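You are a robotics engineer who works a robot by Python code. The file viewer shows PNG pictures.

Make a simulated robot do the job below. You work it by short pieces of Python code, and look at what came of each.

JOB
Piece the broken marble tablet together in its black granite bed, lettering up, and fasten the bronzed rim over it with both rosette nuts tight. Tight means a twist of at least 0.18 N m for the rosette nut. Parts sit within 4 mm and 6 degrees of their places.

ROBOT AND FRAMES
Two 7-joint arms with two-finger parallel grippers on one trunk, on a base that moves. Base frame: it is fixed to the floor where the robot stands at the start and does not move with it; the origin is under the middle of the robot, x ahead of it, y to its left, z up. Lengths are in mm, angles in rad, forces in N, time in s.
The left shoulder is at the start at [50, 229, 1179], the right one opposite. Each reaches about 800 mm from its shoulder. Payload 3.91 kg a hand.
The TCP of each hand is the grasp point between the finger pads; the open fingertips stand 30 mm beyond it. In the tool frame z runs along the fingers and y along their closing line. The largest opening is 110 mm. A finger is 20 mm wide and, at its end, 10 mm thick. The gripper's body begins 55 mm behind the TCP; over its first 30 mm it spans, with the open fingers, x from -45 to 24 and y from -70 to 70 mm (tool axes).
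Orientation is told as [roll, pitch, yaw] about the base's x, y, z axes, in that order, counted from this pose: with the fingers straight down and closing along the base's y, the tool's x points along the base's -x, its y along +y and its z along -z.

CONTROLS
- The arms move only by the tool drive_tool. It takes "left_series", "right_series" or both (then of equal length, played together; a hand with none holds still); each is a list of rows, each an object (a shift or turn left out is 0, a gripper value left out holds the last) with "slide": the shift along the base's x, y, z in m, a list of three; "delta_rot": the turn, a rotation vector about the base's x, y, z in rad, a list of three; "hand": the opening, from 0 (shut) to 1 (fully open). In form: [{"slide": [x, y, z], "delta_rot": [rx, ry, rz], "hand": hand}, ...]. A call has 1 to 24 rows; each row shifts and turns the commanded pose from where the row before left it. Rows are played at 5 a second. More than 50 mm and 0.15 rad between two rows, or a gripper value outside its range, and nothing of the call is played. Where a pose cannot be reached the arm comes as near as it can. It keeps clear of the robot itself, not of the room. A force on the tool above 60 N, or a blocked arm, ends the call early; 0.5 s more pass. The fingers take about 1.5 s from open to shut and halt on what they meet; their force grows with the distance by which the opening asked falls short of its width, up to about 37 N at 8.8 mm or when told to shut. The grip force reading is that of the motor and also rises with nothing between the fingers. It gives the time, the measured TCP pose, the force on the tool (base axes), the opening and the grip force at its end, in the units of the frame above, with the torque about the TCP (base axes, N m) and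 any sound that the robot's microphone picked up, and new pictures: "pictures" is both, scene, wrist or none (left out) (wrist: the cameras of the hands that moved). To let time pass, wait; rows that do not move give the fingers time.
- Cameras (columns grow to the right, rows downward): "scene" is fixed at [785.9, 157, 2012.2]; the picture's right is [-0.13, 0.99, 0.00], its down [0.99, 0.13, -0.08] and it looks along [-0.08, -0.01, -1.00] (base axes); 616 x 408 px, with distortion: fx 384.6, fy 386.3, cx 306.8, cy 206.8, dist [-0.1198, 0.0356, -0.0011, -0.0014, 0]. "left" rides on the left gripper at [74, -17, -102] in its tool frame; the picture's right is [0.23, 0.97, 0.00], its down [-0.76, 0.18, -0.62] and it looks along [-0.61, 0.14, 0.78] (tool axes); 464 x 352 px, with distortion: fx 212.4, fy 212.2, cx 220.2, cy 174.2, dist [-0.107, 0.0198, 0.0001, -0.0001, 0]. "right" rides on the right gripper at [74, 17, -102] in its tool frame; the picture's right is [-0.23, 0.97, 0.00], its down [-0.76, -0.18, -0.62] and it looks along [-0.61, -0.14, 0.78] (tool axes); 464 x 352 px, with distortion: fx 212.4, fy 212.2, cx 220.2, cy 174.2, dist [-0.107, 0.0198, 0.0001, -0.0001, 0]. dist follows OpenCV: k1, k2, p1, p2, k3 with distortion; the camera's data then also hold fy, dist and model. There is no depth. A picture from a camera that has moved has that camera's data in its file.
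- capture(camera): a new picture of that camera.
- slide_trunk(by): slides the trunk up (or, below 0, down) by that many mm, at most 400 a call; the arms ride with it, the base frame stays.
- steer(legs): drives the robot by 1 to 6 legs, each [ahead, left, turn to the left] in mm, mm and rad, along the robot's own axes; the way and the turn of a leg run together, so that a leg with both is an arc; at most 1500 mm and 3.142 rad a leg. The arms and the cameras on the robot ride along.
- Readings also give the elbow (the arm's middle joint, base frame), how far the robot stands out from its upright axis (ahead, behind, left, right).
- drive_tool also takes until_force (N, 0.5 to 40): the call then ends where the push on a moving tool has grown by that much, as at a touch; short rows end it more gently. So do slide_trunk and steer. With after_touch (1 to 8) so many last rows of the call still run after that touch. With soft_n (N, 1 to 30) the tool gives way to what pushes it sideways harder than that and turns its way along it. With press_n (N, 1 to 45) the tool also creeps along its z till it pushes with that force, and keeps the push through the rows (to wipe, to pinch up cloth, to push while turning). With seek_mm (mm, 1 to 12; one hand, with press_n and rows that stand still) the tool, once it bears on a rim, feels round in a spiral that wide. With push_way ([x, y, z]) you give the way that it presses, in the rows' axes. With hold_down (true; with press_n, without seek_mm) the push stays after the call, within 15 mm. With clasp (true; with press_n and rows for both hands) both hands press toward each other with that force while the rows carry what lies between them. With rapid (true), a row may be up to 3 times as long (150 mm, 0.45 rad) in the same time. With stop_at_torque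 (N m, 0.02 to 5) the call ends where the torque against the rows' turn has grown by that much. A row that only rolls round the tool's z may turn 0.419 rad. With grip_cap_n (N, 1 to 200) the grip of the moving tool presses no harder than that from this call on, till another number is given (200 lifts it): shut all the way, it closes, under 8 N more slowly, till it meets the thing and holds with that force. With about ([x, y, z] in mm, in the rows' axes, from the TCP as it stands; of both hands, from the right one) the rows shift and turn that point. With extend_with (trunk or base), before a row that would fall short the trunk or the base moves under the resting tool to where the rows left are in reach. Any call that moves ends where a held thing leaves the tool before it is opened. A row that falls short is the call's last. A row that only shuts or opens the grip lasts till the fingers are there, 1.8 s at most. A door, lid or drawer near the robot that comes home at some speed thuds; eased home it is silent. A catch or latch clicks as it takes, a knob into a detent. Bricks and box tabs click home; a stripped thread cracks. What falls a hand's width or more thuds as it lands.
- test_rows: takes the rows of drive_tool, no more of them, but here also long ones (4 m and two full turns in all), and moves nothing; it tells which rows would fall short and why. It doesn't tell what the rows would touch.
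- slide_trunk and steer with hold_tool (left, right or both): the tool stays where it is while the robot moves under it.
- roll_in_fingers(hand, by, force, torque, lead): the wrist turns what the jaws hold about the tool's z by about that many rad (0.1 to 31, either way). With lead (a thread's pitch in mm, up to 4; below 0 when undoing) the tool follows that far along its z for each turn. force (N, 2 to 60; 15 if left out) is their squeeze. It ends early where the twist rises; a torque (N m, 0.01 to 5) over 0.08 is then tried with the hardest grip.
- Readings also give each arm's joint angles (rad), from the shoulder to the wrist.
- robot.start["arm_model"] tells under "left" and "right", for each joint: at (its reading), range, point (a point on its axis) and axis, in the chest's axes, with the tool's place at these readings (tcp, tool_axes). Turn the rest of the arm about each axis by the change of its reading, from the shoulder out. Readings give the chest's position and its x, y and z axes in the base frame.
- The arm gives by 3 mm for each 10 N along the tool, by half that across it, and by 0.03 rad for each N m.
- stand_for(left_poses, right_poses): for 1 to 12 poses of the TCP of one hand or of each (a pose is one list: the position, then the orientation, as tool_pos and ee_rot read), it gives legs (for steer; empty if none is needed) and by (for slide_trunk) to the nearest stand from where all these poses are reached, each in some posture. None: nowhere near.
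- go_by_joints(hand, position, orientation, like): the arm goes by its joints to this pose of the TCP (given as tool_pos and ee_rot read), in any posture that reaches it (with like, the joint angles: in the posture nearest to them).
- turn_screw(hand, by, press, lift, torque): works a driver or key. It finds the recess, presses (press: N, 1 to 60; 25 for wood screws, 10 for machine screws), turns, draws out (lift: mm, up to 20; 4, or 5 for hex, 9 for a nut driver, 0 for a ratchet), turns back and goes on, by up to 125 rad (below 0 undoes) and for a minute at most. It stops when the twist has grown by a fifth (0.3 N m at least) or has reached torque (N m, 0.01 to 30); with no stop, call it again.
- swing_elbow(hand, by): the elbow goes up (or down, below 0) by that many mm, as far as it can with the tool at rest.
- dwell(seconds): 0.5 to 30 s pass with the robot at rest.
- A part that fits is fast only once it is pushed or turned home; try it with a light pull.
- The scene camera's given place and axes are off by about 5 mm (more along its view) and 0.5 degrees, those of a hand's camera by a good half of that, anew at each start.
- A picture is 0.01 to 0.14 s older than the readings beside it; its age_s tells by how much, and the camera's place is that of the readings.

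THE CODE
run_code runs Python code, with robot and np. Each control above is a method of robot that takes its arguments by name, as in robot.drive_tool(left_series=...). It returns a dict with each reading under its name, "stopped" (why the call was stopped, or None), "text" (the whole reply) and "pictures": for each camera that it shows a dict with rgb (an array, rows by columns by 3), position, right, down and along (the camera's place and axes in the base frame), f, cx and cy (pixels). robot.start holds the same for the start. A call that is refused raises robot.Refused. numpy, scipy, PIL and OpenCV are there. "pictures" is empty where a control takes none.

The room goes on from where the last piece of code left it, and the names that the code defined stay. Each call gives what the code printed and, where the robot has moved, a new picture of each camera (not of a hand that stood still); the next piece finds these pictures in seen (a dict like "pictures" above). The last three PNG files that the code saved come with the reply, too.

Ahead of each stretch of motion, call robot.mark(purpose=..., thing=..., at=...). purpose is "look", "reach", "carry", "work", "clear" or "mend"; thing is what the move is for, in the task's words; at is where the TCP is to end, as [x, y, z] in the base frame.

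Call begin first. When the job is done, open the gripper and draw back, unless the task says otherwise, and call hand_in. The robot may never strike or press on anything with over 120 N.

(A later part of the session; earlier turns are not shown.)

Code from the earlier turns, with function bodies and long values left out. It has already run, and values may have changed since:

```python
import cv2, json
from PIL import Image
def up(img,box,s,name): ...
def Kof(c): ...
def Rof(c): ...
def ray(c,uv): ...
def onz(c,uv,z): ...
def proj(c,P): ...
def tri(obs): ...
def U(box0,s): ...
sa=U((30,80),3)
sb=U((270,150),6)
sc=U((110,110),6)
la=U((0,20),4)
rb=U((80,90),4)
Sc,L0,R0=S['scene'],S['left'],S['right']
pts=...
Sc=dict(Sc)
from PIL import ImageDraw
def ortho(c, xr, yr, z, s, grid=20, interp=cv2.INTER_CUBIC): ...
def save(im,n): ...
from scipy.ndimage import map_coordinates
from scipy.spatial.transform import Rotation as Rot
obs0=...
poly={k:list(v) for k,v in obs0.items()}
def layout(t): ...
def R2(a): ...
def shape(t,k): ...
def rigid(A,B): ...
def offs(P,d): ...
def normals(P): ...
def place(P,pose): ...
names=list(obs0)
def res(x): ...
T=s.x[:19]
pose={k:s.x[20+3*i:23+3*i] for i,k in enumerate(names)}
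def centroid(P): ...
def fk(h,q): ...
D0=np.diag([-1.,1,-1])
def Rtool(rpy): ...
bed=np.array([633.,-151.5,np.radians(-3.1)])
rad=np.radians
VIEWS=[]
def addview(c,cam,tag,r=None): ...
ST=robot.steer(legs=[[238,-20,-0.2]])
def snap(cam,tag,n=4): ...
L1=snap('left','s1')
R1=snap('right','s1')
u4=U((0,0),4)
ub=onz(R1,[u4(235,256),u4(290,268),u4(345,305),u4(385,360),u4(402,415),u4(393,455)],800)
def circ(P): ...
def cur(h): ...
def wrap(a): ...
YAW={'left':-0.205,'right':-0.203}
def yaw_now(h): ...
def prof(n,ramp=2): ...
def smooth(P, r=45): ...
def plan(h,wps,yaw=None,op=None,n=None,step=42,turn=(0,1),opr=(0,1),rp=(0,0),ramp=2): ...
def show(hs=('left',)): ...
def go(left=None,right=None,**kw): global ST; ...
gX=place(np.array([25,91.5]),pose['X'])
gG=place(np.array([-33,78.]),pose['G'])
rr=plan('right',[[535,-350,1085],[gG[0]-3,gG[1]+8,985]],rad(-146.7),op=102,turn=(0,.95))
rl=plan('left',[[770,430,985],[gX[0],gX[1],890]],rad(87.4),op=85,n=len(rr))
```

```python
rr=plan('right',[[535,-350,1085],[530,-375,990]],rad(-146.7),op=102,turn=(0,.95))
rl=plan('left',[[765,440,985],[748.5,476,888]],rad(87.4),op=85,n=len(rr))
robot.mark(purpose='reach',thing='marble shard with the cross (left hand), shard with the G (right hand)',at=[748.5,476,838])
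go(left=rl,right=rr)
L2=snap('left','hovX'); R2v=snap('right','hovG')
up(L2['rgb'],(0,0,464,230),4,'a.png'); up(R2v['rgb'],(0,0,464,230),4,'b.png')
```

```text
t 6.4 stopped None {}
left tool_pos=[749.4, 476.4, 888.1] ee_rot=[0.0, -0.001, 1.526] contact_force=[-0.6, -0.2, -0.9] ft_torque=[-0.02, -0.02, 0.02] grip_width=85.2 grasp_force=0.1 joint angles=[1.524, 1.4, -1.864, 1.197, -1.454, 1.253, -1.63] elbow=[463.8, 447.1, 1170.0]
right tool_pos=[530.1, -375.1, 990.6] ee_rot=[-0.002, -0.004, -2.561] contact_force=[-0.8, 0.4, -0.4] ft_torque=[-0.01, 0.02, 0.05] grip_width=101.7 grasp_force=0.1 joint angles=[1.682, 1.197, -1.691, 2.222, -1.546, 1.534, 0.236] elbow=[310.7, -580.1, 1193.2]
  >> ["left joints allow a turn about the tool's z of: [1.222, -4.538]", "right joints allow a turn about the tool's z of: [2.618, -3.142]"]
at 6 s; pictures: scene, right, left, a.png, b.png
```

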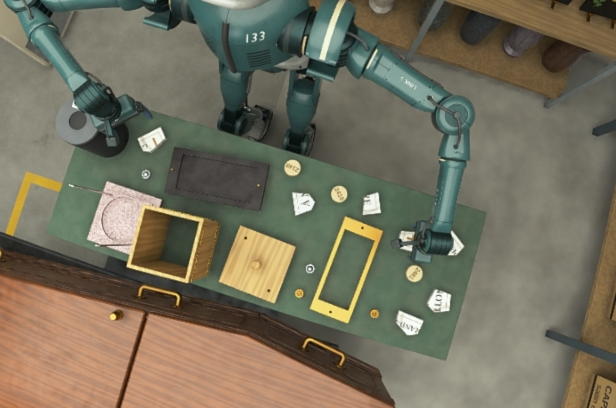

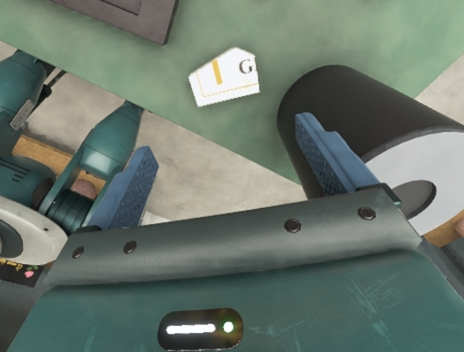

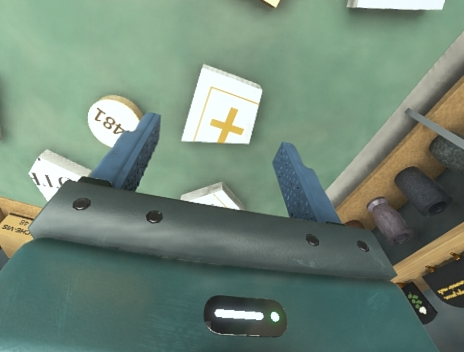

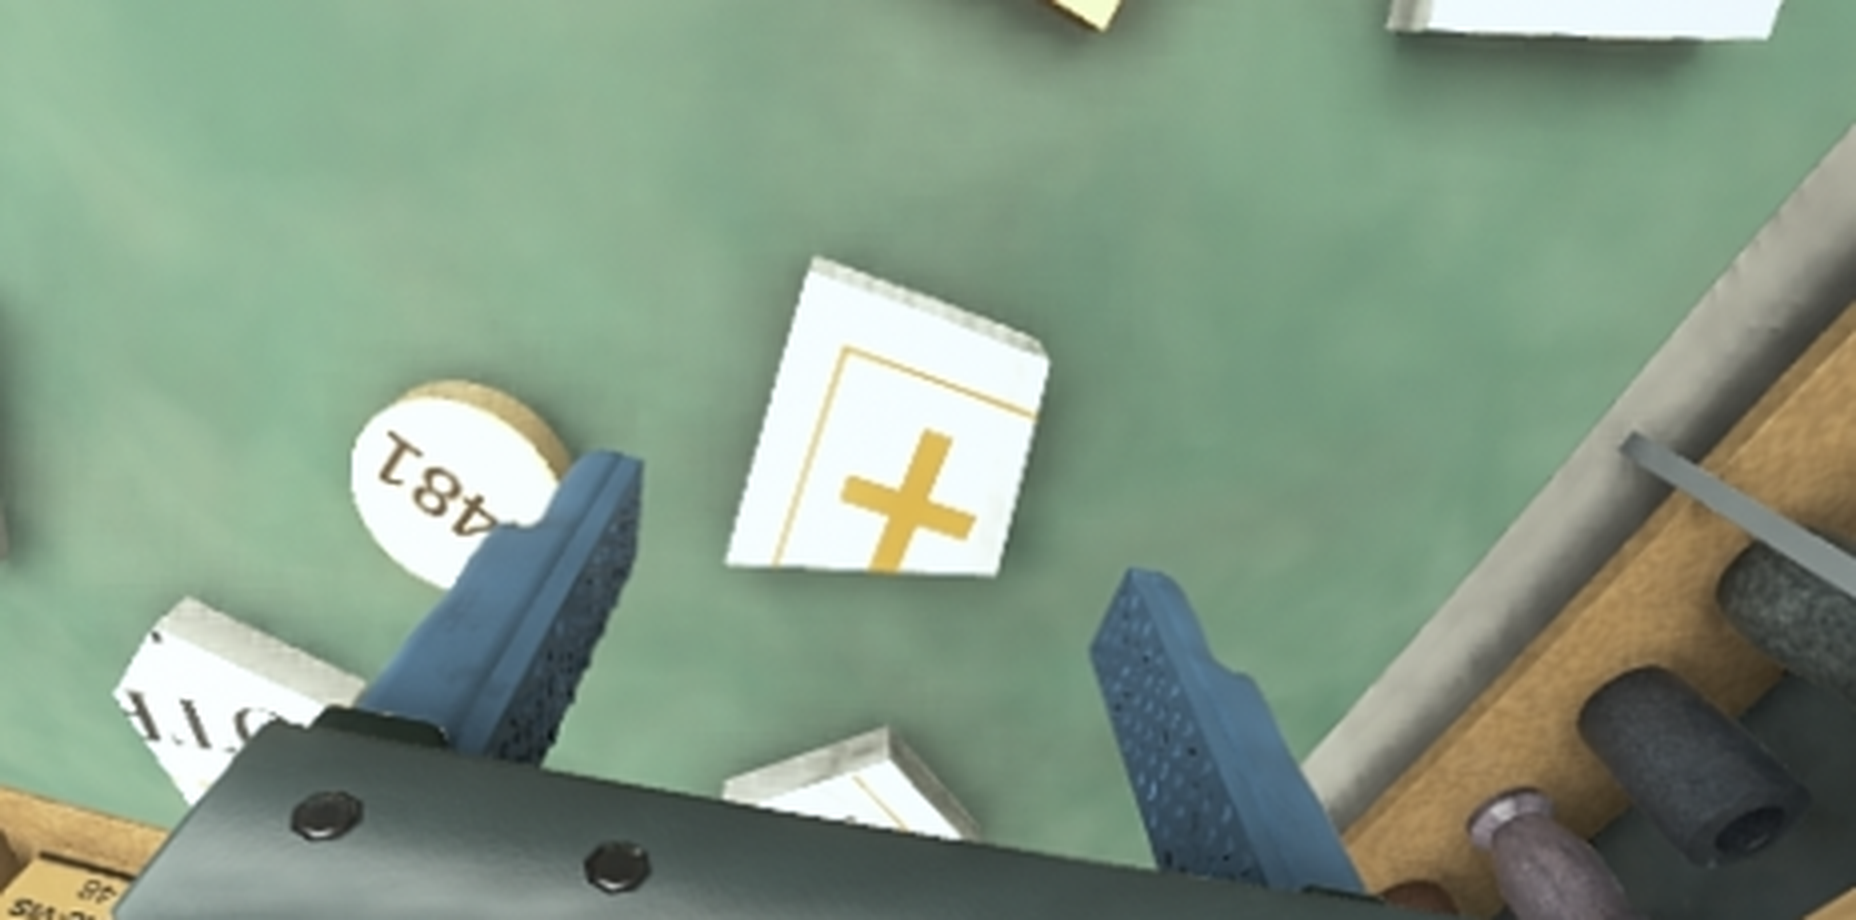

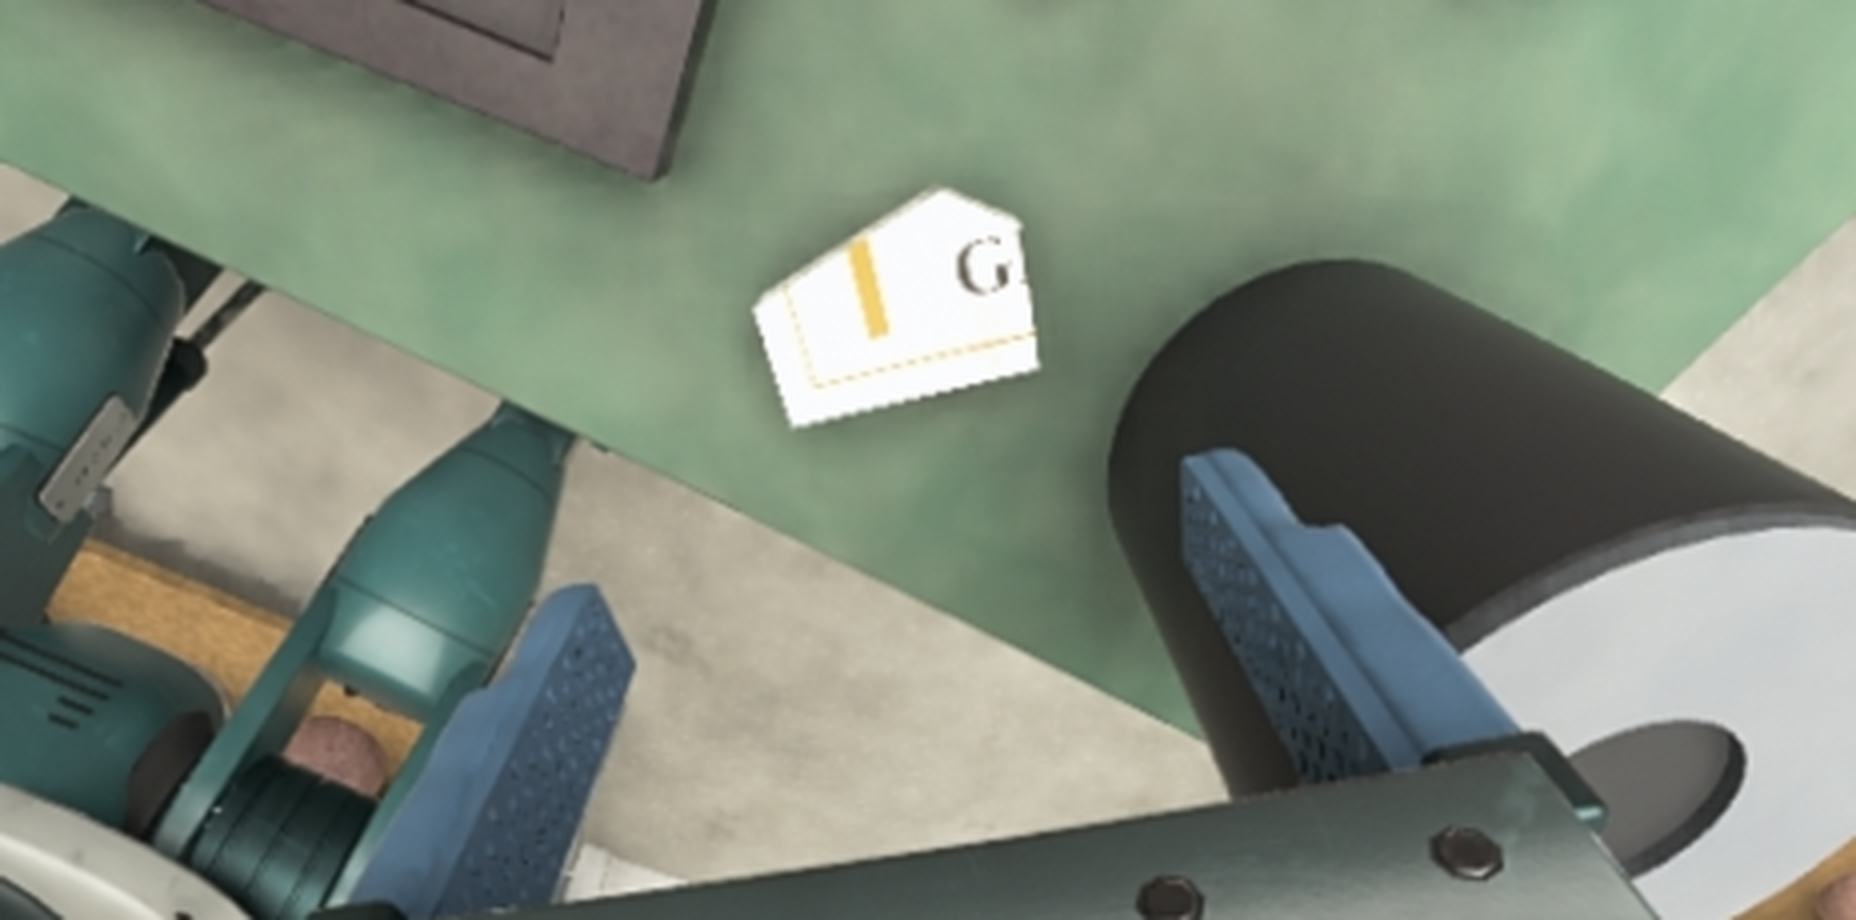

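```python
from scipy.sparse import lil_matrix
PAR={};PRI={}
def addp(k,v,s): PAR[k]=np.atleast_1d(np.array(v,float)).copy(); PRI[k]=(PAR[k].copy(),np.broadcast_to(np.array(s,float),PAR[k].shape))
addp('c_left',np.zeros(6),[2,2,2,.004,.004,.004]);addp('c_right',np.zeros(6),[2,2,2,.004,.004,.004]);addp('c_scene',np.zeros(6),[5,5,10,.008,.008,.008])
addp('zt',800,20);addp('th',14,5);addp('hb',16,5);addp('hr',5,3);addp('bed',bed,[20,20,.1]);addp('bo',[150,312],10);addp('bi',[113,243],10)
addp('sp',280,10);addp('hs',42,10);addp('T',T*.985,3);addp('gap',.3,.5);addp('fw',[9,30],[2,.5])
addp('rim',[862,291,rad(-14.)+np.pi/2],[20,20,.1]);addp('ro',[128,305],10);addp('ri',[102,232],10);addp('hrim',12,5)
for k in names: addp('p_'+k,pose[k],[20,20,.2])
def vcam(i,P=PAR):
    v=VIEWS[i]; c=P['c_'+v['cam']]
    if 'v%d'%i in P: c=c+P['v%d'%i]
    if 'R_' not in v:
        u_,_,w_=np.linalg.svd(Rof(v)); v['R_']=u_@w_
    R=v['R_']; Rn=Rot.from_rotvec(c[3:]).as_matrix().T@R
    o=dict(v); o['position']=v['position']+R.T@c[:3]; o['right'],o['down'],o['along']=Rn; return o
def outer(k):
    ps=poly[k]; return np.array([not(a[0]=='V' or b[0]=='V') for a,b in zip(ps,ps[1:]+ps[:1])])
_sc={}
def sshape(k,P=PAR):
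    key=(k,P['T'].tobytes(),P['gap'].tobytes())
    if key not in _sc:
        if len(_sc)>3000:_sc.clear()
        _sc[key]=offs(shape(P['T'],k),np.where(outer(k),0,-P['gap'][0]))
    return _sc[key]
def mp(key,P=PAR,vi=None):
    t=key[0]; zt=P['zt'][0]
    if t=='s':   # shard on the table: ('s',name,vertex,top)
        return np.r_[place(sshape(key[1],P)[poly[key[1]].index(key[2])],P['p_'+key[1]]),zt+P['th'][0]*key[3]]
    if t=='b':   # shard in the bed: ('b',name,vertex,top,posekey)
        S_=sshape(key[1],P); c=CEN[key[1]]; q=P[key[4]]
        return np.r_[place(place(S_[poly[key[1]].index(key[2])]-c,q)+c,P['bed']),zt+P['hb'][0]-P['hr'][0]+P['th'][0]*key[3]]
    if t=='h':   # held shard: pose in the tool's frame (down pose axes) x,y,yaw,ztop,roll,pitch
        S_=sshape(key[1],P); q=P[key[4]]; l=np.r_[S_[poly[key[1]].index(key[2])]-CEN[key[1]],P['th'][0]*(key[3]-1)]
        l=Rot.from_euler('xyz',[q[4],q[5],q[2]]).apply(l)+[q[0],q[1],q[3]]
        p,R=toolof(vi,P); return p+R@D0@l
    if t=='bo': return np.r_[place(P['bo']/2*key[1:3],P['bed']),zt+P['hb'][0]*key[3]]
    if t=='bi': return np.r_[place(P['bi']/2*key[1:3],P['bed']),zt+P['hb'][0]-P['hr'][0]*(1-key[3])]
    if t=='st': return np.r_[place(np.array([0,P['sp'][0]/2*key[1]]),P['bed']),zt+P['hs'][0]]
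    if t in('ro','ri'): return np.r_[place(P[t]/2*key[1:3],P['rim']),zt+P['hrim'][0]*key[3]]
    if t=='rh': return np.r_[place(np.array([0,P['sp'][0]/2*key[1]]),P['rim']),zt+P['hrim'][0]]
    if t=='f': return P[key[1]]
    if t=='ft': return np.r_[P[key[1]],zt]
    if t=='fin':
        p,R=toolof(vi,P); return p+R@np.array([key[1]*P['fw'][0],key[2]*VIEWS[vi]['open']/2,P['fw'][1]])
CEN={k:centroid(shape(T*.985,k)).round(1) for k in names}
def mount(h):
    vs=[v for v in VIEWS if v['cam']==h]
    return np.mean([Rtool(v['rpy']).T@(v['position']-v['tcp']) for v in vs],0),Rot.from_matrix([Rof(v)@Rtool(v['rpy']) for v in vs]).mean().as_matrix()
print(mount('left'),mount('right'))
MOUNT={'left':(np.array([73.6,-17,-102.4]),mount('left')[1]),'right':(np.array([73.6,17,-102.4]),mount('right')[1])}
def toolof(i,P=PAR):
    v=VIEWS[i]; c=P.get('v%d'%i,np.zeros(6))
    if 'R_' not in v: vcam(i)
    R=v['R_']; Rn=Rot.from_rotvec(c[3:]).as_matrix().T@R; pos=v['position']+R.T@c[:3]
    m,Rm=MOUNT[v['cam']]; Rt=Rn.T@Rm; return pos-Rt@m,Rt
OBS=[];EDG=[]
def vid(v): return [i for i,w in enumerate(VIEWS) if w is v][0]
def regv(i):
    if VIEWS[i]['cam']!='scene' and 'v%d'%i not in PAR: addp('v%d'%i,np.zeros(6),[.4,.4,.4,.001,.001,.001])
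def ob(i,key,uv,s=.5): regv(i); OBS.append((i,key,np.array(uv,float),s))
iL0,iR0,iL1,iR1,iL2,iR2=1,2,vid(L1),vid(R1),vid(L2),vid(R2v)
for k in names:
    for n,xy in obs0[k].items():
        c=np.mean(list(obs0[k].values()),0); xy=np.array(xy,float); xy=xy-(xy-c)/np.linalg.norm(xy-c)*1.2
        ob(0,('s',k,n,1),proj(Sc,[*xy,812])[0],.5)
for key,o in {('rh',1):'rimhole',('ro',-1,1,1):'rimc1',('ro',1,1,1):'rimc2',('bo',-1,1,1):'bedc1',('bo',1,1,1):'bedc2',('bo',-1,-1,1):'bedc3',('bo',1,-1,1):'bedc4',('st',1):'stud1',('st',-1):'stud2',('s','RE','TR',1):'RE c',('s','RE','R1',1):'RE c2',('ft','tc'):'tabcorner',('f','d2418'):'2418',('f','d2148'):'2148'}.items():
    for c,uv in pts[o]:
        i=1 if c is L0 else 2 if c is R0 else 0
        if not(i==0 and key[0]=='s'): ob(i,key,uv)
addp('tc',[631,727],50);addp('d2418',[632,240,808],50);addp('d2148',[569,80,808],50);addp('lh1',[808,-32,812],50);addp('lh2',[960,60,812],50)
ob(0,('rh',-1),sb(362,971));ob(0,('ro',-1,-1,1),sb(238,951));ob(0,('ro',1,-1,1),sb(471,1040))
ob(0,('f','lh1'),sc(814,768),.3);ob(0,('f','lh2'),sa(716,632),.3)
ob(1,('bo',-1,1,0),la(152,207));ob(1,('bo',1,1,0),la(208,502));ob(1,('s','X','L1',1),la(1109,780));ob(1,('s','X','TL',1),la(1008,750))
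ob(2,('bo',-1,1,0),rb(798,141))
for key,uv in {('bo',-1,-1,1):(640,191),('bo',1,-1,1):(783,479),('bo',1,1,1):(1390,262),('bi',1,1,1):(1314,247),('bi',1,-1,1):(827,425),('bi',-1,-1,1):(725,202),('st',1):(1363,105),('st',-1):(739,349),
  ('s','G','BL',1):(454,128),('s','G','L1',1):(541,174),('s','G','V2',1):(494,344),('s','G','B1',1):(405,298),('s','G','L1',0):(550,168),('s','A','T1',1):(1621,166),('s','A','T2',0):(1557,15),('f','lh1'):(1346,451),('f','lh2'):(1520,609),('rh',-1):(1822,547),('ro',-1,-1,1):(1720,580)}.items(): ob(iR1,key,u4(*uv),.4)
for key,uv in {('bo',1,1,1):(436,44),('bo',1,1,0):(464,43),('s','A','T1',1):(783,37),('f','lh1'):(412,318),('f','lh2'):(689,644),('rh',1):(1399,120),('rh',-1):(1084,712),('ro',-1,1,1):(1261,4),('ro',1,1,1):(1565,148),('ro',-1,-1,1):(961,706),('ri',-1,1,1):(1241,138),('ri',1,1,1):(1476,235),('ri',-1,-1,1):(1010,655),
  ('s','X','V1',1):(1853,146),('s','X','L1',1):(1763,331),('s','X','T1',1):(1714,142),('s','X','TL',1):(1631,287),('s','X','T1',0):(1690,140),('s','X','TL',0):(1606,278),('s','OTT','T2',1):(1816,584),('s','OTT','V3',0):(1729,549),('s','OTT','V5',1):(1682,677),('s','AND','B1',1):(1598,718),('s','AND','V3',1):(1494,783)}.items(): ob(iL1,key,u4(*uv),.4)
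for key,uv in {('s','X','L1',1):(726,563),('s','X','V1',1):(997,576),('s','X','T1',1):(1050,362),('s','X','TL',0):(815,255),('s','X','TL',1):(810,271),('s','X','T1',0):(1039,340),('ro',1,1,0):(1103,32),('s','RE','T3',1):(1768,39),('s','RE','TR',0):(1389,30),('s','RE','TR',1):(1427,31),
  ('s','OTT','V4',0):(188,597),('s','OTT','V5',1):(113,692),('s','ERE','R1',0):(889,728)}.items(): ob(iL2,key,u4(*uv),.5)
for key,uv in {('s','G','BL',1):(794,429),('s','G','B1',1):(1040,368),('s','G','L1',1):(753,310),('s','G','V2',1):(1021,222),('s','G','V1',1):(945,189),('bo',-1,-1,1):(652,182),('bi',-1,-1,1):(553,62)}.items(): ob(iR2,key,u4(*uv),.5)
for i,L in {iL2:[(643,459),(637,548),(1131,568),(1090,650)],iL1:[(568,444),(567,537),(1194,583),(1147,661)],iR1:[(575,590),(617,668),(1209,458),(1208,550)],iR2:[(595,585),(637,665),(1183,461),(1184,555)]}.items():
    for (a,b),uv in zip([(1,-1),(-1,-1),(1,1),(-1,1)],L): ob(i,('fin',a,b),u4(*uv),1.)
class Spy(dict):
    def __init__(s,d): super().__init__(d); s.used=set()
    def __getitem__(s,k): s.used.add(k); return super().__getitem__(k)
    def get(s,k,d=None):
        if k in s: s.used.add(k)
        return super().get(k,d)
def r_ob(o,P): i,key,uv,s=o; return (proj(vcam(i,P),mp(key,P,i))[0]-uv)/s
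def r_ed(e,P):
    i,ka,kb,nrm,s,bl=e; c=vcam(i,P); R=Rof(c)
    l=np.cross(R@(mp(ka,P,i)-c['position']),R@(mp(kb,P,i)-c['position'])); l/=np.linalg.norm(l[:2])
    d=(nrm@l)*c['f']
    if bl: d=d-bl[1]*P[bl[0]][0]
    return d/s
def solve(free=None,iters=4,verbose=True):
    global COV,IDX
    free=list(PAR) if free is None else [k for k in free if k in PAR]
    IDX={};n=0
    for k in free: IDX[k]=n; n+=len(PAR[k])
    blocks=[]
    for f,L in((r_ob,OBS),(r_ed,EDG)):
        for o in L:
            sp=Spy(PAR); f(o,sp); u=[k for k in sp.used if k in IDX]
            if u: blocks.append((f,o,u))
    for it in range(iters):
        H=np.zeros((n,n));g=np.zeros(n);chi=[]
        for f,o,u in blocks:
            r=f(o,PAR); J=[];ix=[]
            for k in u:
                for j in range(len(PAR[k])):
                    e=1e-5; old=PAR[k][j]; PAR[k][j]+=e; J.append((f(o,PAR)-r)/e); PAR[k][j]=old; ix.append(IDX[k]+j)
            J=np.array(J).T; m=np.sqrt(np.mean(r*r)); w=1 if m<1.5 else 1.5/m
            H[np.ix_(ix,ix)]+=w*J.T@J; g[ix]+=w*J.T@r; chi.append(m)
        for k in free:
            sl=np.arange(IDX[k],IDX[k]+len(PAR[k])); H[sl,sl]+=1/PRI[k][1]**2; g[sl]+=(PAR[k]-PRI[k][0])/PRI[k][1]**2
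        dx=-np.linalg.solve(H,g)
        for k in free: PAR[k]+=dx[IDX[k]:IDX[k]+len(PAR[k])]
    COV=np.linalg.inv(H)
    if verbose:
        print('rms',np.sqrt(np.mean(np.square(chi))).round(2),len(chi))
        for (f,o,u),m in zip(blocks,chi):
            if m>2.5: print('  out',o[0],o[1],o[2] if f is r_ed else '',f(o,PAR).round(1))
def rep(*ks):
    for k in ks: print(k,PAR[k].round(4),'+-',np.sqrt(np.diag(COV))[IDX[k]:IDX[k]+len(PAR[k])] if k in IDX else '')
import time; t_=time.time(); solve(iters=6); print(time.time()-t_)
rep(*[k for k in PAR])
```

```text
(array([  73.358,  -16.672, -103.333]), array([[ 0.227,  0.974,  0.   ],
       [-0.761,  0.177, -0.624],
       [-0.608,  0.142,  0.781]])) (array([  72.854,   16.765, -102.515]), array([[-0.227,  0.974, -0.   ],
       [-0.762, -0.178, -0.623],
       [-0.607, -0.141,  0.782]]))
rms 0.77 157
  out 5 ('ro', 1, 1, 0)  [-5. -1.]
1.4872629642486572
c_left [-0.939  1.472  1.094  0.004  0.005 -0.008] +- [0.339 0.476 0.638 0.002 0.001 0.001]
c_right [-1.152 -1.037  2.573 -0.003  0.002 -0.002] +- [0.359 0.48  0.616 0.002 0.001 0.001]
c_scene [ 1.088 -2.049  6.296  0.004  0.002 -0.004] +- [3.226 3.924 1.36  0.003 0.003 0.001]
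zt [799.162] +- [0.836]
th [14.088] +- [0.424]
hb [19.498] +- [0.638]
hr [5.] +- [3.]
bed [ 632.199 -147.745   -0.055] +- [0.363 0.342 0.001]
bo [148.149 308.021] +- [0.47  0.571]
bi [110.851 241.771] +- [0.721 0.764]
sp [276.076] +- [0.612]
hs [41.945] +- [0.822]
T [239.852 110.916  67.906  -4.722 -54.966  36.059 -47.022 -14.649  -0.594   4.147  56.662 -10.094  35.506   4.566   7.828 -17.791 -41.914   9.475 -65.267] +- [1.633 0.76  0.663 0.73  0.763 0.751 1.234 0.373 0.701 0.393 0.688 0.546 0.723 0.724 0.784 0.801 0.919 0.847 0.897]
gap [0.545] +- [0.302]
fw [ 8.987 29.82 ] +- [0.198 0.473]
rim [857.982 293.081   1.332] +- [0.544 0.478 0.002]
ro [126.047 303.675] +- [0.545 0.716]
ri [101.197 229.388] +- [0.828 0.844]
hrim [12.083] +- [0.637]
p_X [659.309 513.464  -1.721] +- [0.941 0.772 0.004]
p_G [ 603.718 -425.425    0.597] +- [0.865 0.824 0.006]
p_A [633.498 148.734  -1.29 ] +- [0.752 0.785 0.009]
p_AND [1028.12   502.296   -0.259] +- [1.021 1.089 0.015]
p_OTT [891.205 572.409   1.604] +- [0.987 1.105 0.015]
p_ERE [813.164 649.801  -0.767] +- [1.398 1.525 0.015]
p_RE [566.588 294.704   1.808] +- [0.934 0.809 0.005]
v1 [ 0.439 -0.167 -0.337  0.     0.001  0.   ] +- [0.359 0.357 0.362 0.001 0.001 0.001]
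v2 [ 0.452  0.069 -0.133 -0.     0.002  0.   ] +- [0.369 0.37  0.373 0.001 0.001 0.001]
tc [622.948 721.66 ] +- [1.167 1.533]
d2418 [628.917 240.548 810.086] +- [0.986 0.759 1.723]
d2148 [566.128  84.574 811.711] +- [0.991 1.361 2.52 ]
lh1 [803.206 -29.226 817.715] +- [0.665 0.615 1.365]
lh2 [952.442  63.596 817.069] +- [0.989 0.66  1.531]
v4 [-0.461  0.286 -0.009 -0.001 -0.001 -0.001] +- [0.357 0.351 0.363 0.001 0.001 0.001]
v3 [-0.402  0.038 -0.266  0.    -0.001  0.   ] +- [0.343 0.338 0.342 0.001 0.001 0.001]
v5 [-0.185 -0.61   0.182  0.001  0.    -0.001] +- [0.373 0.361 0.36  0.001 0.001 0.001]
v6 [-0.306 -0.431 -0.103  0.001 -0.001  0.   ] +- [0.378 0.378 0.386 0.001 0.001 0.001]
at 6 s; pictures: none, as the robot has not moved
```

```python
BODY={'left':np.array([(0,215),(14,200),(30,183),(48,166),(85,168),(120,180),(365,219),(395,240),(430,275),(464,330),(464,352),(0,352)]),
      'right':np.array([(0,330),(35,275),(55,235),(80,222),(360,183),(395,176),(418,195),(440,235),(464,260),(464,352),(0,352)])}
def gmask(i):
    v=VIEWS[i]; m=np.zeros(v['rgb'].shape[:2],np.uint8)
    if v['cam']=='scene': return m
    cv2.fillPoly(m,[BODY[v['cam']].astype(np.int32)],1); p,R=toolof(i); c=vcam(i)
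    for sg in(-1,1):
        for (z0,z1,t0_,t1,w0,w1) in((31,-2,8,13,10,12),(0,-55,18,22,13,15)):
            P=[p+R@np.array([sx*w,sg*(v['open']/2+t*j),z]) for z,t,w in((z0,t0_,w0),(z1,t1,w1)) for sx in(-1,1) for j in(0,1)]
            cv2.fillConvexPoly(m,cv2.convexHull(proj(c,P).astype(np.int32)),1)
    return cv2.dilate(m,np.ones((5,5),np.uint8))
def skey(o,n,top): return (o[0],o[1],n,top)+tuple(o[2:])
def hullmask(i,o,d=5):
    c=vcam(i); m=np.zeros(c['rgb'].shape[:2],np.uint8)
    uv=proj(c,[mp(skey(o,n,t),PAR,i) for n in poly[o[1]] for t in(0,1)])
    if np.abs(uv).max()<2000: cv2.fillConvexPoly(m,cv2.convexHull(uv.round().astype(np.int32)),1)
    return cv2.dilate(m,np.ones((d,d),np.uint8))
for k in('bw_left','bw_right','bw_scene','bd_left','bd_right','bd_scene'): addp(k,.1,.2)
DBG={}
def edge(i,ka,kb,mask,inside=None,win=1.8,white=False,sig=.25,valley=False,minc=14):
    c=vcam(i); A,B=mp(ka,PAR,i),mp(kb,PAR,i); img=c['rgb'].astype(float); Hh,Ww=mask.shape
    ts=np.linspace(0,1,400); P=A+(B-A)*ts[:,None]; uv=proj(c,P); q=(P-c['position'])@Rof(c).T
    d=np.r_[0,np.cumsum(np.minimum(np.linalg.norm(np.diff(uv,axis=0),axis=1),20))]
    ok=(uv[:,0]>3)&(uv[:,0]<Ww-4)&(uv[:,1]>3)&(uv[:,1]<Hh-4)&(d>2.5)&(d<d[-1]-2.5)&(np.hypot(q[:,0],q[:,1])<1.7*q[:,2])
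    idx=[];last=-9
    for j in np.where(ok)[0]:
        if d[j]-last>=1 and not mask[int(round(uv[j,1])),int(round(uv[j,0]))]: idx.append(j); last=d[j]
    if len(idx)<6: return
    idx=np.array(idx); tg=np.gradient(uv,axis=0)[idx]; tg/=np.linalg.norm(tg,axis=1)[:,None]; nr=np.c_[-tg[:,1],tg[:,0]]; u0=uv[idx]
    s=np.arange(-win-1,win+1.01,.1); G=u0[:,None]+nr[:,None]*s[None,:,None]
    pr=np.stack([map_coordinates(img[...,ch],[G[...,1],G[...,0]],order=3,mode='nearest') for ch in range(3)],-1)
    dv=pr[:,14:]-pr[:,:-14]; sm=s[7:-7]; sc=np.linalg.norm(dv,axis=2)/1.73; lum=dv.mean(2)
    if inside is not None:
        sg=np.sign(np.mean(np.sum((proj(c,P[idx]+(inside-P[idx])*.1)-u0)*nr,1))); sc=lum*sg
    if valley:
        l=pr.mean(2); sc=(l[:,20:]+l[:,:-20])/2-l[:,10:-10]; sm=s[10:-10]; minc=3
    j=sc.argmax(1); off=sm[j]; val=sc[np.arange(len(j)),j]; good=(val>minc)&(np.abs(off)<win)
    if good.sum()<max(6,.5*len(idx)): return
    dd=d[idx]; g=good&(np.abs(off-np.median(off[good]))<1.2)
    for _ in range(4):
        if g.sum()<6: return
        co=np.polyfit(dd[g],off[g],1); r=off-np.polyval(co,dd); g=good&(np.abs(r)<max(.35,2.5*1.48*np.median(np.abs(r[g]))))
    if g.sum()<max(6,.45*len(idx)) or r[g].std()>.45: return
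    gi=np.where(g)[0]; m=int(np.clip(len(gi)//25+2,2,5)); sel=gi[np.linspace(.12*len(gi),.88*len(gi)-1,m).round().astype(int)]
    E=u0[sel]+nr[sel]*np.polyval(co,dd[sel])[:,None]
    n_=ray(c,E)@Rof(c).T; n_/=n_[:,2:]
    bl=None
    if not valley:
        br=np.sign(lum[gi,j[gi]].mean()); n2=ray(c,E-nr[sel]*br)@Rof(c).T; n2/=n2[:,2:]
        sgn=np.sign((r_ed((i,ka,kb,n2,1,None),PAR)-r_ed((i,ka,kb,n_,1,None),PAR)).mean()); bl=(('bw_' if white else 'bd_')+c['cam'],sgn)
    regv(i); EDG.append((i,ka,kb,n_,sig*(1 if len(gi)>15 else 1.4),bl)); DBG.setdefault(i,[]).append(u0[g]+nr[g]*off[g][:,None])
def bandw(i,ka,kb,kc):
    c=vcam(i); A,B,C=[mp(k,PAR,i) for k in(ka,kb,kc)]
    if np.linalg.norm(C-A)<1e-6: return 0
    n1=np.cross(A-c['position'],B-A); n2=np.cross(C-c['position'],B-A)
    return np.arccos(np.clip(n1@n2/np.linalg.norm(n1)/np.linalg.norm(n2),-1,1))*c['f']
def shard_edges(i,o,mask,win=1.8,only=None):
    c=vcam(i); ps=poly[o[1]]; ctr=np.mean([mp(skey(o,n,1),PAR,i) for n in ps],0)
    for j,(a,b) in enumerate(zip(ps,ps[1:]+ps[:1])):
        if only is not None and not only(a,b): continue
        A,B=mp(skey(o,a,1),PAR,i),mp(skey(o,b,1),PAR,i); n=np.cross(B-A,[0,0,1]); n*=np.sign(n@(A-ctr))
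        w=bandw(i,skey(o,a,1),skey(o,b,1),skey(o,a,0))
        if n@(c['position']-A)<=0 or w<.3: edge(i,skey(o,a,1),skey(o,b,1),mask,ctr,win,True)
        elif w>3.3:
            edge(i,skey(o,a,1),skey(o,b,1),mask,ctr,min(win,w/2.2),True,.35,minc=9)
            if not(o[0]=='b' and outer(o[1])[j]): edge(i,skey(o,a,0),skey(o,b,0),mask,None,min(win,w/2.2),False,.35)
CORN=[(1,1),(1,-1),(-1,-1),(-1,1)]
def bed_edges(i,mask,win=1.8):
    c=vcam(i); ctr=np.r_[PAR['bed'][:2],815]
    for a,b in zip(CORN,CORN[1:]+CORN[:1]):
        for t in('bo','bi'):
            A,B=mp((t,*a,1)),mp((t,*b,1)); n=np.cross(B-A,[0,0,1]); n*=np.sign(n@(A-ctr))*(1 if t=='bo' else -1)
            vis=n@(c['position']-A)>0; w=bandw(i,(t,*a,1),(t,*b,1),(t,*a,0))
            if not vis:
                if t=='bo': edge(i,(t,*a,1),(t,*b,1),mask,None,win,minc=8)
            elif w>3:
                for z in(0,1): edge(i,(t,*a,z),(t,*b,z),mask,None,min(win,w/2.2))
            elif t=='bi' and w>.5: edge(i,(t,*a,.5),(t,*b,.5),mask,None,win,valley=True,sig=.3)
def rim_edges(i,mask,win=1.8):
    c=vcam(i); ctr=np.r_[PAR['rim'][:2],811]
    for a,b in zip(CORN,CORN[1:]+CORN[:1]):
        for t in('ro','ri'):
            A,B=mp((t,*a,1)),mp((t,*b,1)); n=np.cross(B-A,[0,0,1]); n*=np.sign(n@(A-ctr))*(1 if t=='ro' else -1)
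            if n@(c['position']-A)<0: edge(i,(t,*a,1),(t,*b,1),mask,None,win,white=True)
STATE={k:('s',k) for k in names}
def extract(i,win=1.8,state=None,rim=True,extra=None):
    global EDG
    v=VIEWS[i]
    if 'state' not in v: v['state']=dict(STATE if state is None else state)
    if extra is not None: v['extra']=extra
    st=v['state']; EDG=[e for e in EDG if e[0]!=i]; DBG[i]=[]; m=gmask(i)
    for P in v.get('extra',[]): cv2.fillPoly(m,[np.array(P,np.int32)],1)
    for o in st.values():
        if o and o[0]=='h': shard_edges(i,o,m,win)
    for o in st.values():
        if o and o[0]=='h': m=m|hullmask(i,o,7)
    inbed=[o for o in st.values() if o and o[0]=='b']
    for o in st.values():
        if o and o[0]=='s': shard_edges(i,o,m,win)
    for o in inbed:
        mm=m.copy()
        for o2 in inbed:
            if o2 is not o: mm|=hullmask(i,o2,3)
        shard_edges(i,o,mm,win,only=lambda a,b:not any(o2 is not o and a in poly[o2[1]] and b in poly[o2[1]] for o2 in inbed))
    for o in inbed: m=m|hullmask(i,o,7)
    bed_edges(i,m,win)
    if rim: rim_edges(i,m,win)
def overlay(i,name,box=None,s=4,model=True):
    c=vcam(i); box=box or (0,0,464,235); x0,y0,x1,y1=box
    I=Image.fromarray(c['rgb'][y0:y1,x0:x1]).resize(((x1-x0)*s,(y1-y0)*s),Image.LANCZOS); d=ImageDraw.Draw(I)
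    f=lambda uv:(uv-[x0,y0]+.5)*s-.5
    def ln(ka,kb,col):
        A,B=mp(ka,PAR,i),mp(kb,PAR,i); P=A+(B-A)*np.linspace(0,1,20)[:,None]; q=(P-c['position'])@Rof(c).T; uv=proj(c,P)[np.hypot(q[:,0],q[:,1])<1.8*q[:,2]]
        if len(uv)>1: d.line([tuple(p) for p in f(uv)],fill=col)
    if model:
        for o in VIEWS[i].get('state',STATE).values():
            if not o: continue
            ps=poly[o[1]]
            for a,b in zip(ps,ps[1:]+ps[:1]): ln(skey(o,a,1),skey(o,b,1),(255,0,0))
        for a,b in zip(CORN,CORN[1:]+CORN[:1]):
            for t in('bo','bi'): ln((t,*a,1),(t,*b,1),(0,255,255))
    for P in DBG.get(i,[]):
        for p in f(P[::2]): d.ellipse((p[0]-1,p[1]-1,p[0]+1,p[1]+1),fill=(0,0,255))
    I.save(name)
OBS=[(i,k,uv,s if k[0] in('f','fin','st','rh','ft') else 1.0) for i,k,uv,s in OBS if not(i==iL2 and k[0]=='ro')]
for it in range(2):
    for i in range(len(VIEWS)): extract(i)
    solve()
rep(*[k for k in PAR if k[0]!='v']); overlay(iL2,'a.png'); overlay(iR1,'b.png')
```

```text
rms 0.44 259
rms 0.45 267
c_left [-1.067  0.68   0.628 -0.001  0.006 -0.007] +- [0.295 0.445 0.595 0.001 0.001 0.001]
c_right [-1.326 -1.162  2.559 -0.004  0.003 -0.002] +- [0.318 0.444 0.582 0.001 0.001 0.001]
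c_scene [ 1.611  0.03   5.906  0.005  0.002 -0.004] +- [2.894 3.677 1.203 0.003 0.002 0.001]
zt [798.72] +- [0.739]
th [15.444] +- [0.236]
hb [20.662] +- [0.375]
hr [6.636] +- [1.142]
bed [ 632.531 -147.83    -0.055] +- [0.314 0.295 0.001]
bo [148.937 309.935] +- [0.267 0.425]
bi [111.957 241.893] +- [0.498 0.522]
sp [276.362] +- [0.578]
hs [42.093] +- [0.698]
T [240.419 110.671  68.08   -4.103 -55.367  36.802 -47.422 -14.659  -0.326   4.157  57.535 -10.286  36.644   5.069   8.013 -18.15  -42.335   9.461 -64.45 ] +- [1.554 0.669 0.589 0.855 0.748 0.621 1.007 0.344 0.667 0.315 0.587 0.598 0.62  0.619 0.749 0.544 0.76  0.612 0.75 ]
gap [0.261] +- [0.302]
fw [ 9.012 29.805] +- [0.198 0.473]
rim [859.08  293.406   1.331] +- [0.47  0.477 0.002]
ro [126.603 303.796] +- [0.641 0.52 ]
ri [101.412 229.664] +- [0.649 1.069]
hrim [13.097] +- [0.44]
p_X [659.38  513.037  -1.719] +- [0.854 0.667 0.003]
p_G [ 604.121 -425.137    0.602] +- [0.779 0.757 0.005]
p_A [633.546 148.754  -1.29 ] +- [0.664 0.739 0.012]
p_AND [1028.486  501.107   -0.272] +- [0.818 0.921 0.014]
p_OTT [891.88 573.33   1.59] +- [0.842 0.9   0.014]
p_ERE [813.908 649.634  -0.779] +- [1.163 1.494 0.016]
p_RE [567.101 294.718   1.808] +- [0.873 0.788 0.007]
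tc [623.967 723.506] +- [1.123 1.452]
d2418 [629.364 241.112 810.31 ] +- [0.964 0.738 1.669]
d2148 [566.619  84.661 810.445] +- [0.972 1.329 2.481]
lh1 [804.264 -28.814 817.341] +- [0.63  0.591 1.345]
lh2 [953.416  64.091 817.592] +- [0.946 0.637 1.481]
bw_left [0.179] +- [0.068]
bw_right [0.181] +- [0.065]
bw_scene [0.186] +- [0.062]
bd_left [-0.086] +- [0.079]
bd_right [-0.05] +- [0.064]
bd_scene [-0.178] +- [0.114]
at 6 s; pictures: a.png, b.png
```

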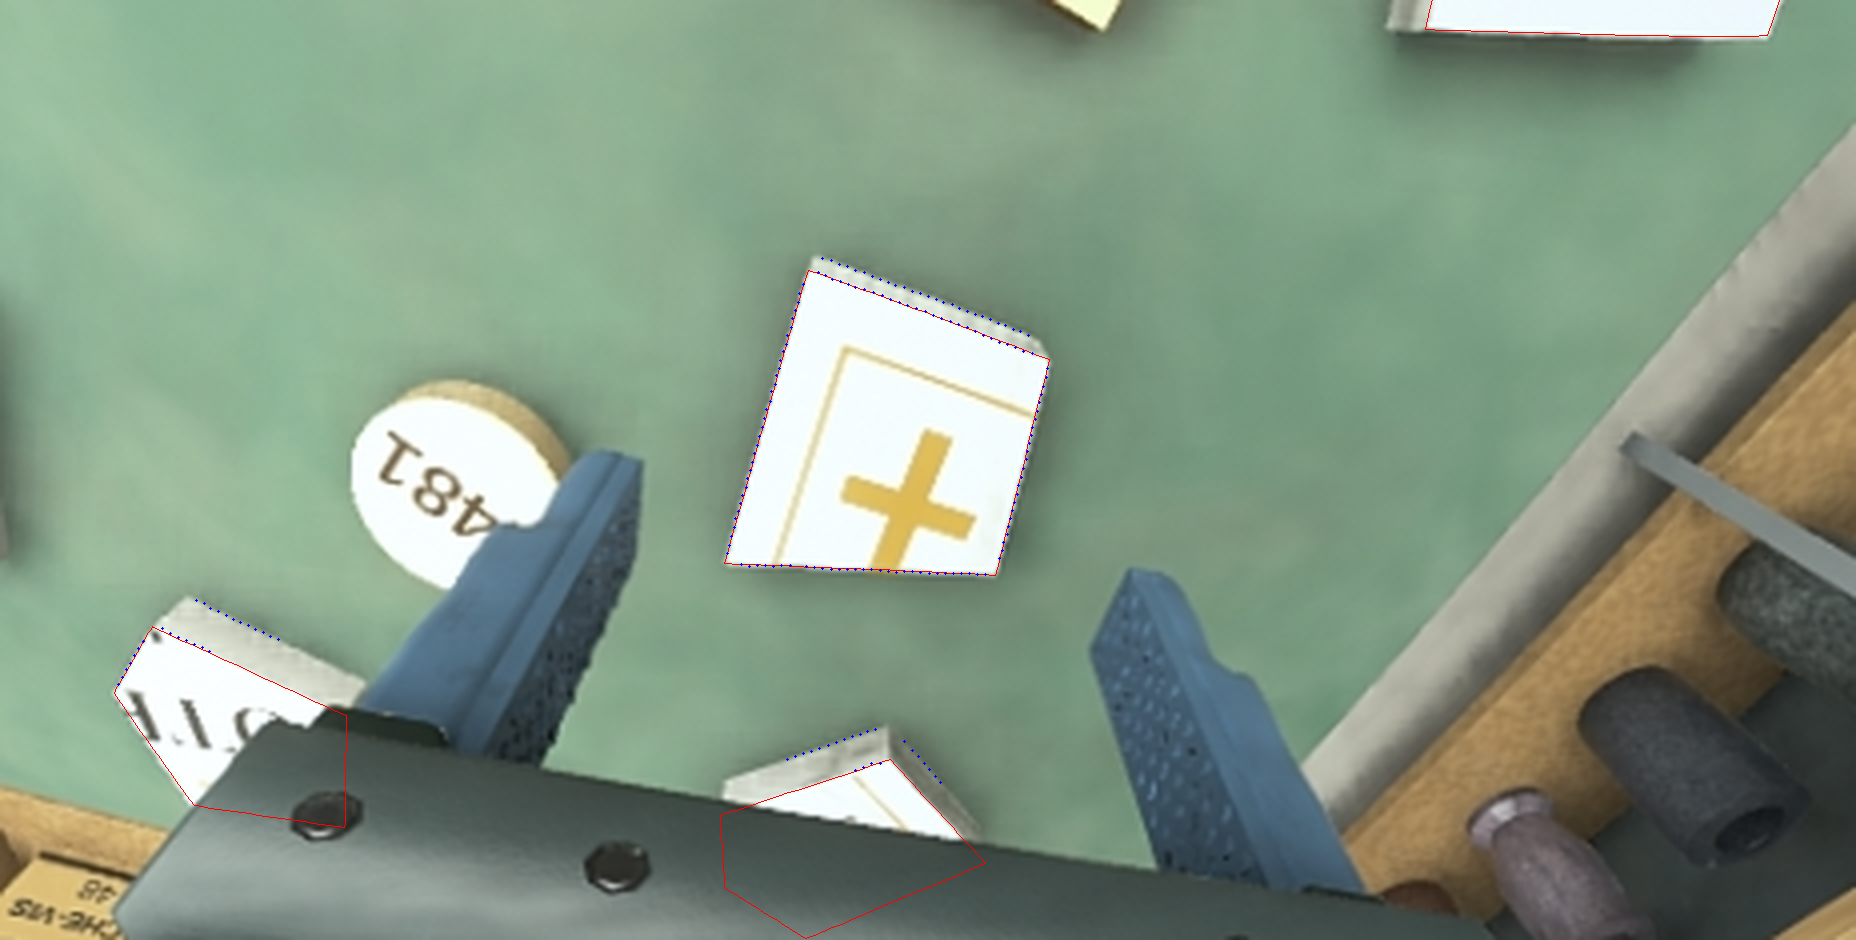

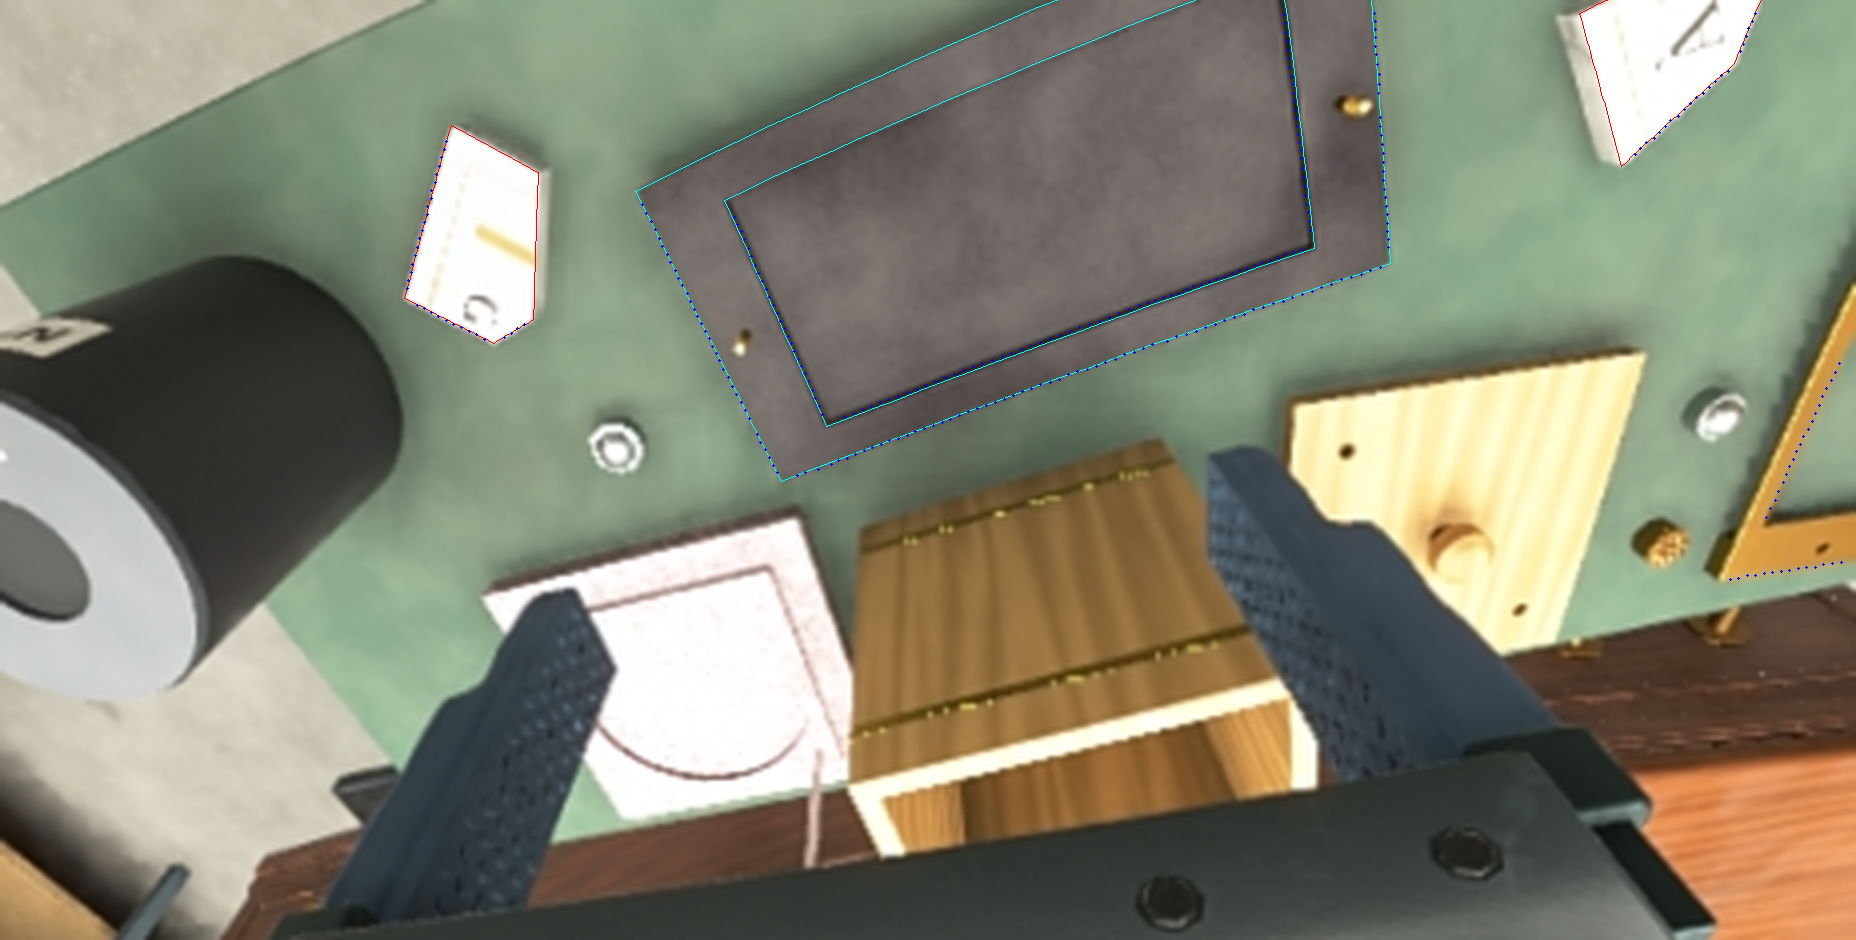

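```python
EST={}
def setest(v):
    i=vid(v); p,R=toolof(i); EST[v['cam']]=(ST['t'],p,Rot.from_matrix(R@D0).as_euler('xyz')); print('est tool',p,EST[v['cam']][2],'read',v['tcp'],v['rpy'])
def cur(h):
    if h in EST and EST[h][0]==ST['t']: return EST[h][1].copy(),EST[h][2].copy()
    return np.array(ST[h+'_tool_pos'],float),np.array(ST[h+'_ee_rot'],float)
def yaw_now(h):
    YAW[h]+=wrap(cur(h)[1][2]-YAW[h]); return YAW[h]
def near(a,ref): return ref+wrap(a-ref)
setest(L2)
ztop=PAR['zt'][0]+PAR['th'][0]
g=place(np.array([31,91.8]),PAR['p_X']); y=near(PAR['p_X'][2]+rad(186),YAW['left']); print(g,y,ztop)
robot.mark(purpose='reach',thing='marble shard with the cross',at=[float(g[0]),float(g[1]),837.])
go(left=plan('left',[[*g,860],[*g,ztop+23]],y,op=75,step=20)+[{}]+[{'hand':0}])
L3=snap('left','gripX'); extract(vid(L3),2.5); overlay(vid(L3),'a.png')
```

```text
est tool [748.215 476.217 889.498] [ 0.    -0.003  1.525] read [749.4 476.4 888.1] [ 0.    -0.001  1.526]
[745.613 468.856] 1.527705438292203 814.1640840572563
t 8.7 stopped None {'left_mean force': [0.16, -0.13, 0.05], 'right_mean force': [0.27, 0.07, 0.09]}
left tool_pos=[746.0, 468.0, 835.2] ee_rot=[0.002, 0.005, 1.523] contact_force=[-0.1, -0.9, 0.1] ft_torque=[0.0, 0.01, 0.01] grip_width=57.6 grasp_force=37.0 joint angles=[1.47, 1.34, -1.997, 1.159, -1.361, 1.086, -1.641] elbow=[478.7, 443.3, 1160.0]
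  >> ['left_mean force: [0.16, -0.13, 0.05]', 'right_mean force: [0.27, 0.07, 0.09]', "left joints allow a turn about the tool's z of: [1.222, -4.538]"]
at 9 s; pictures: scene, left, a.png
```

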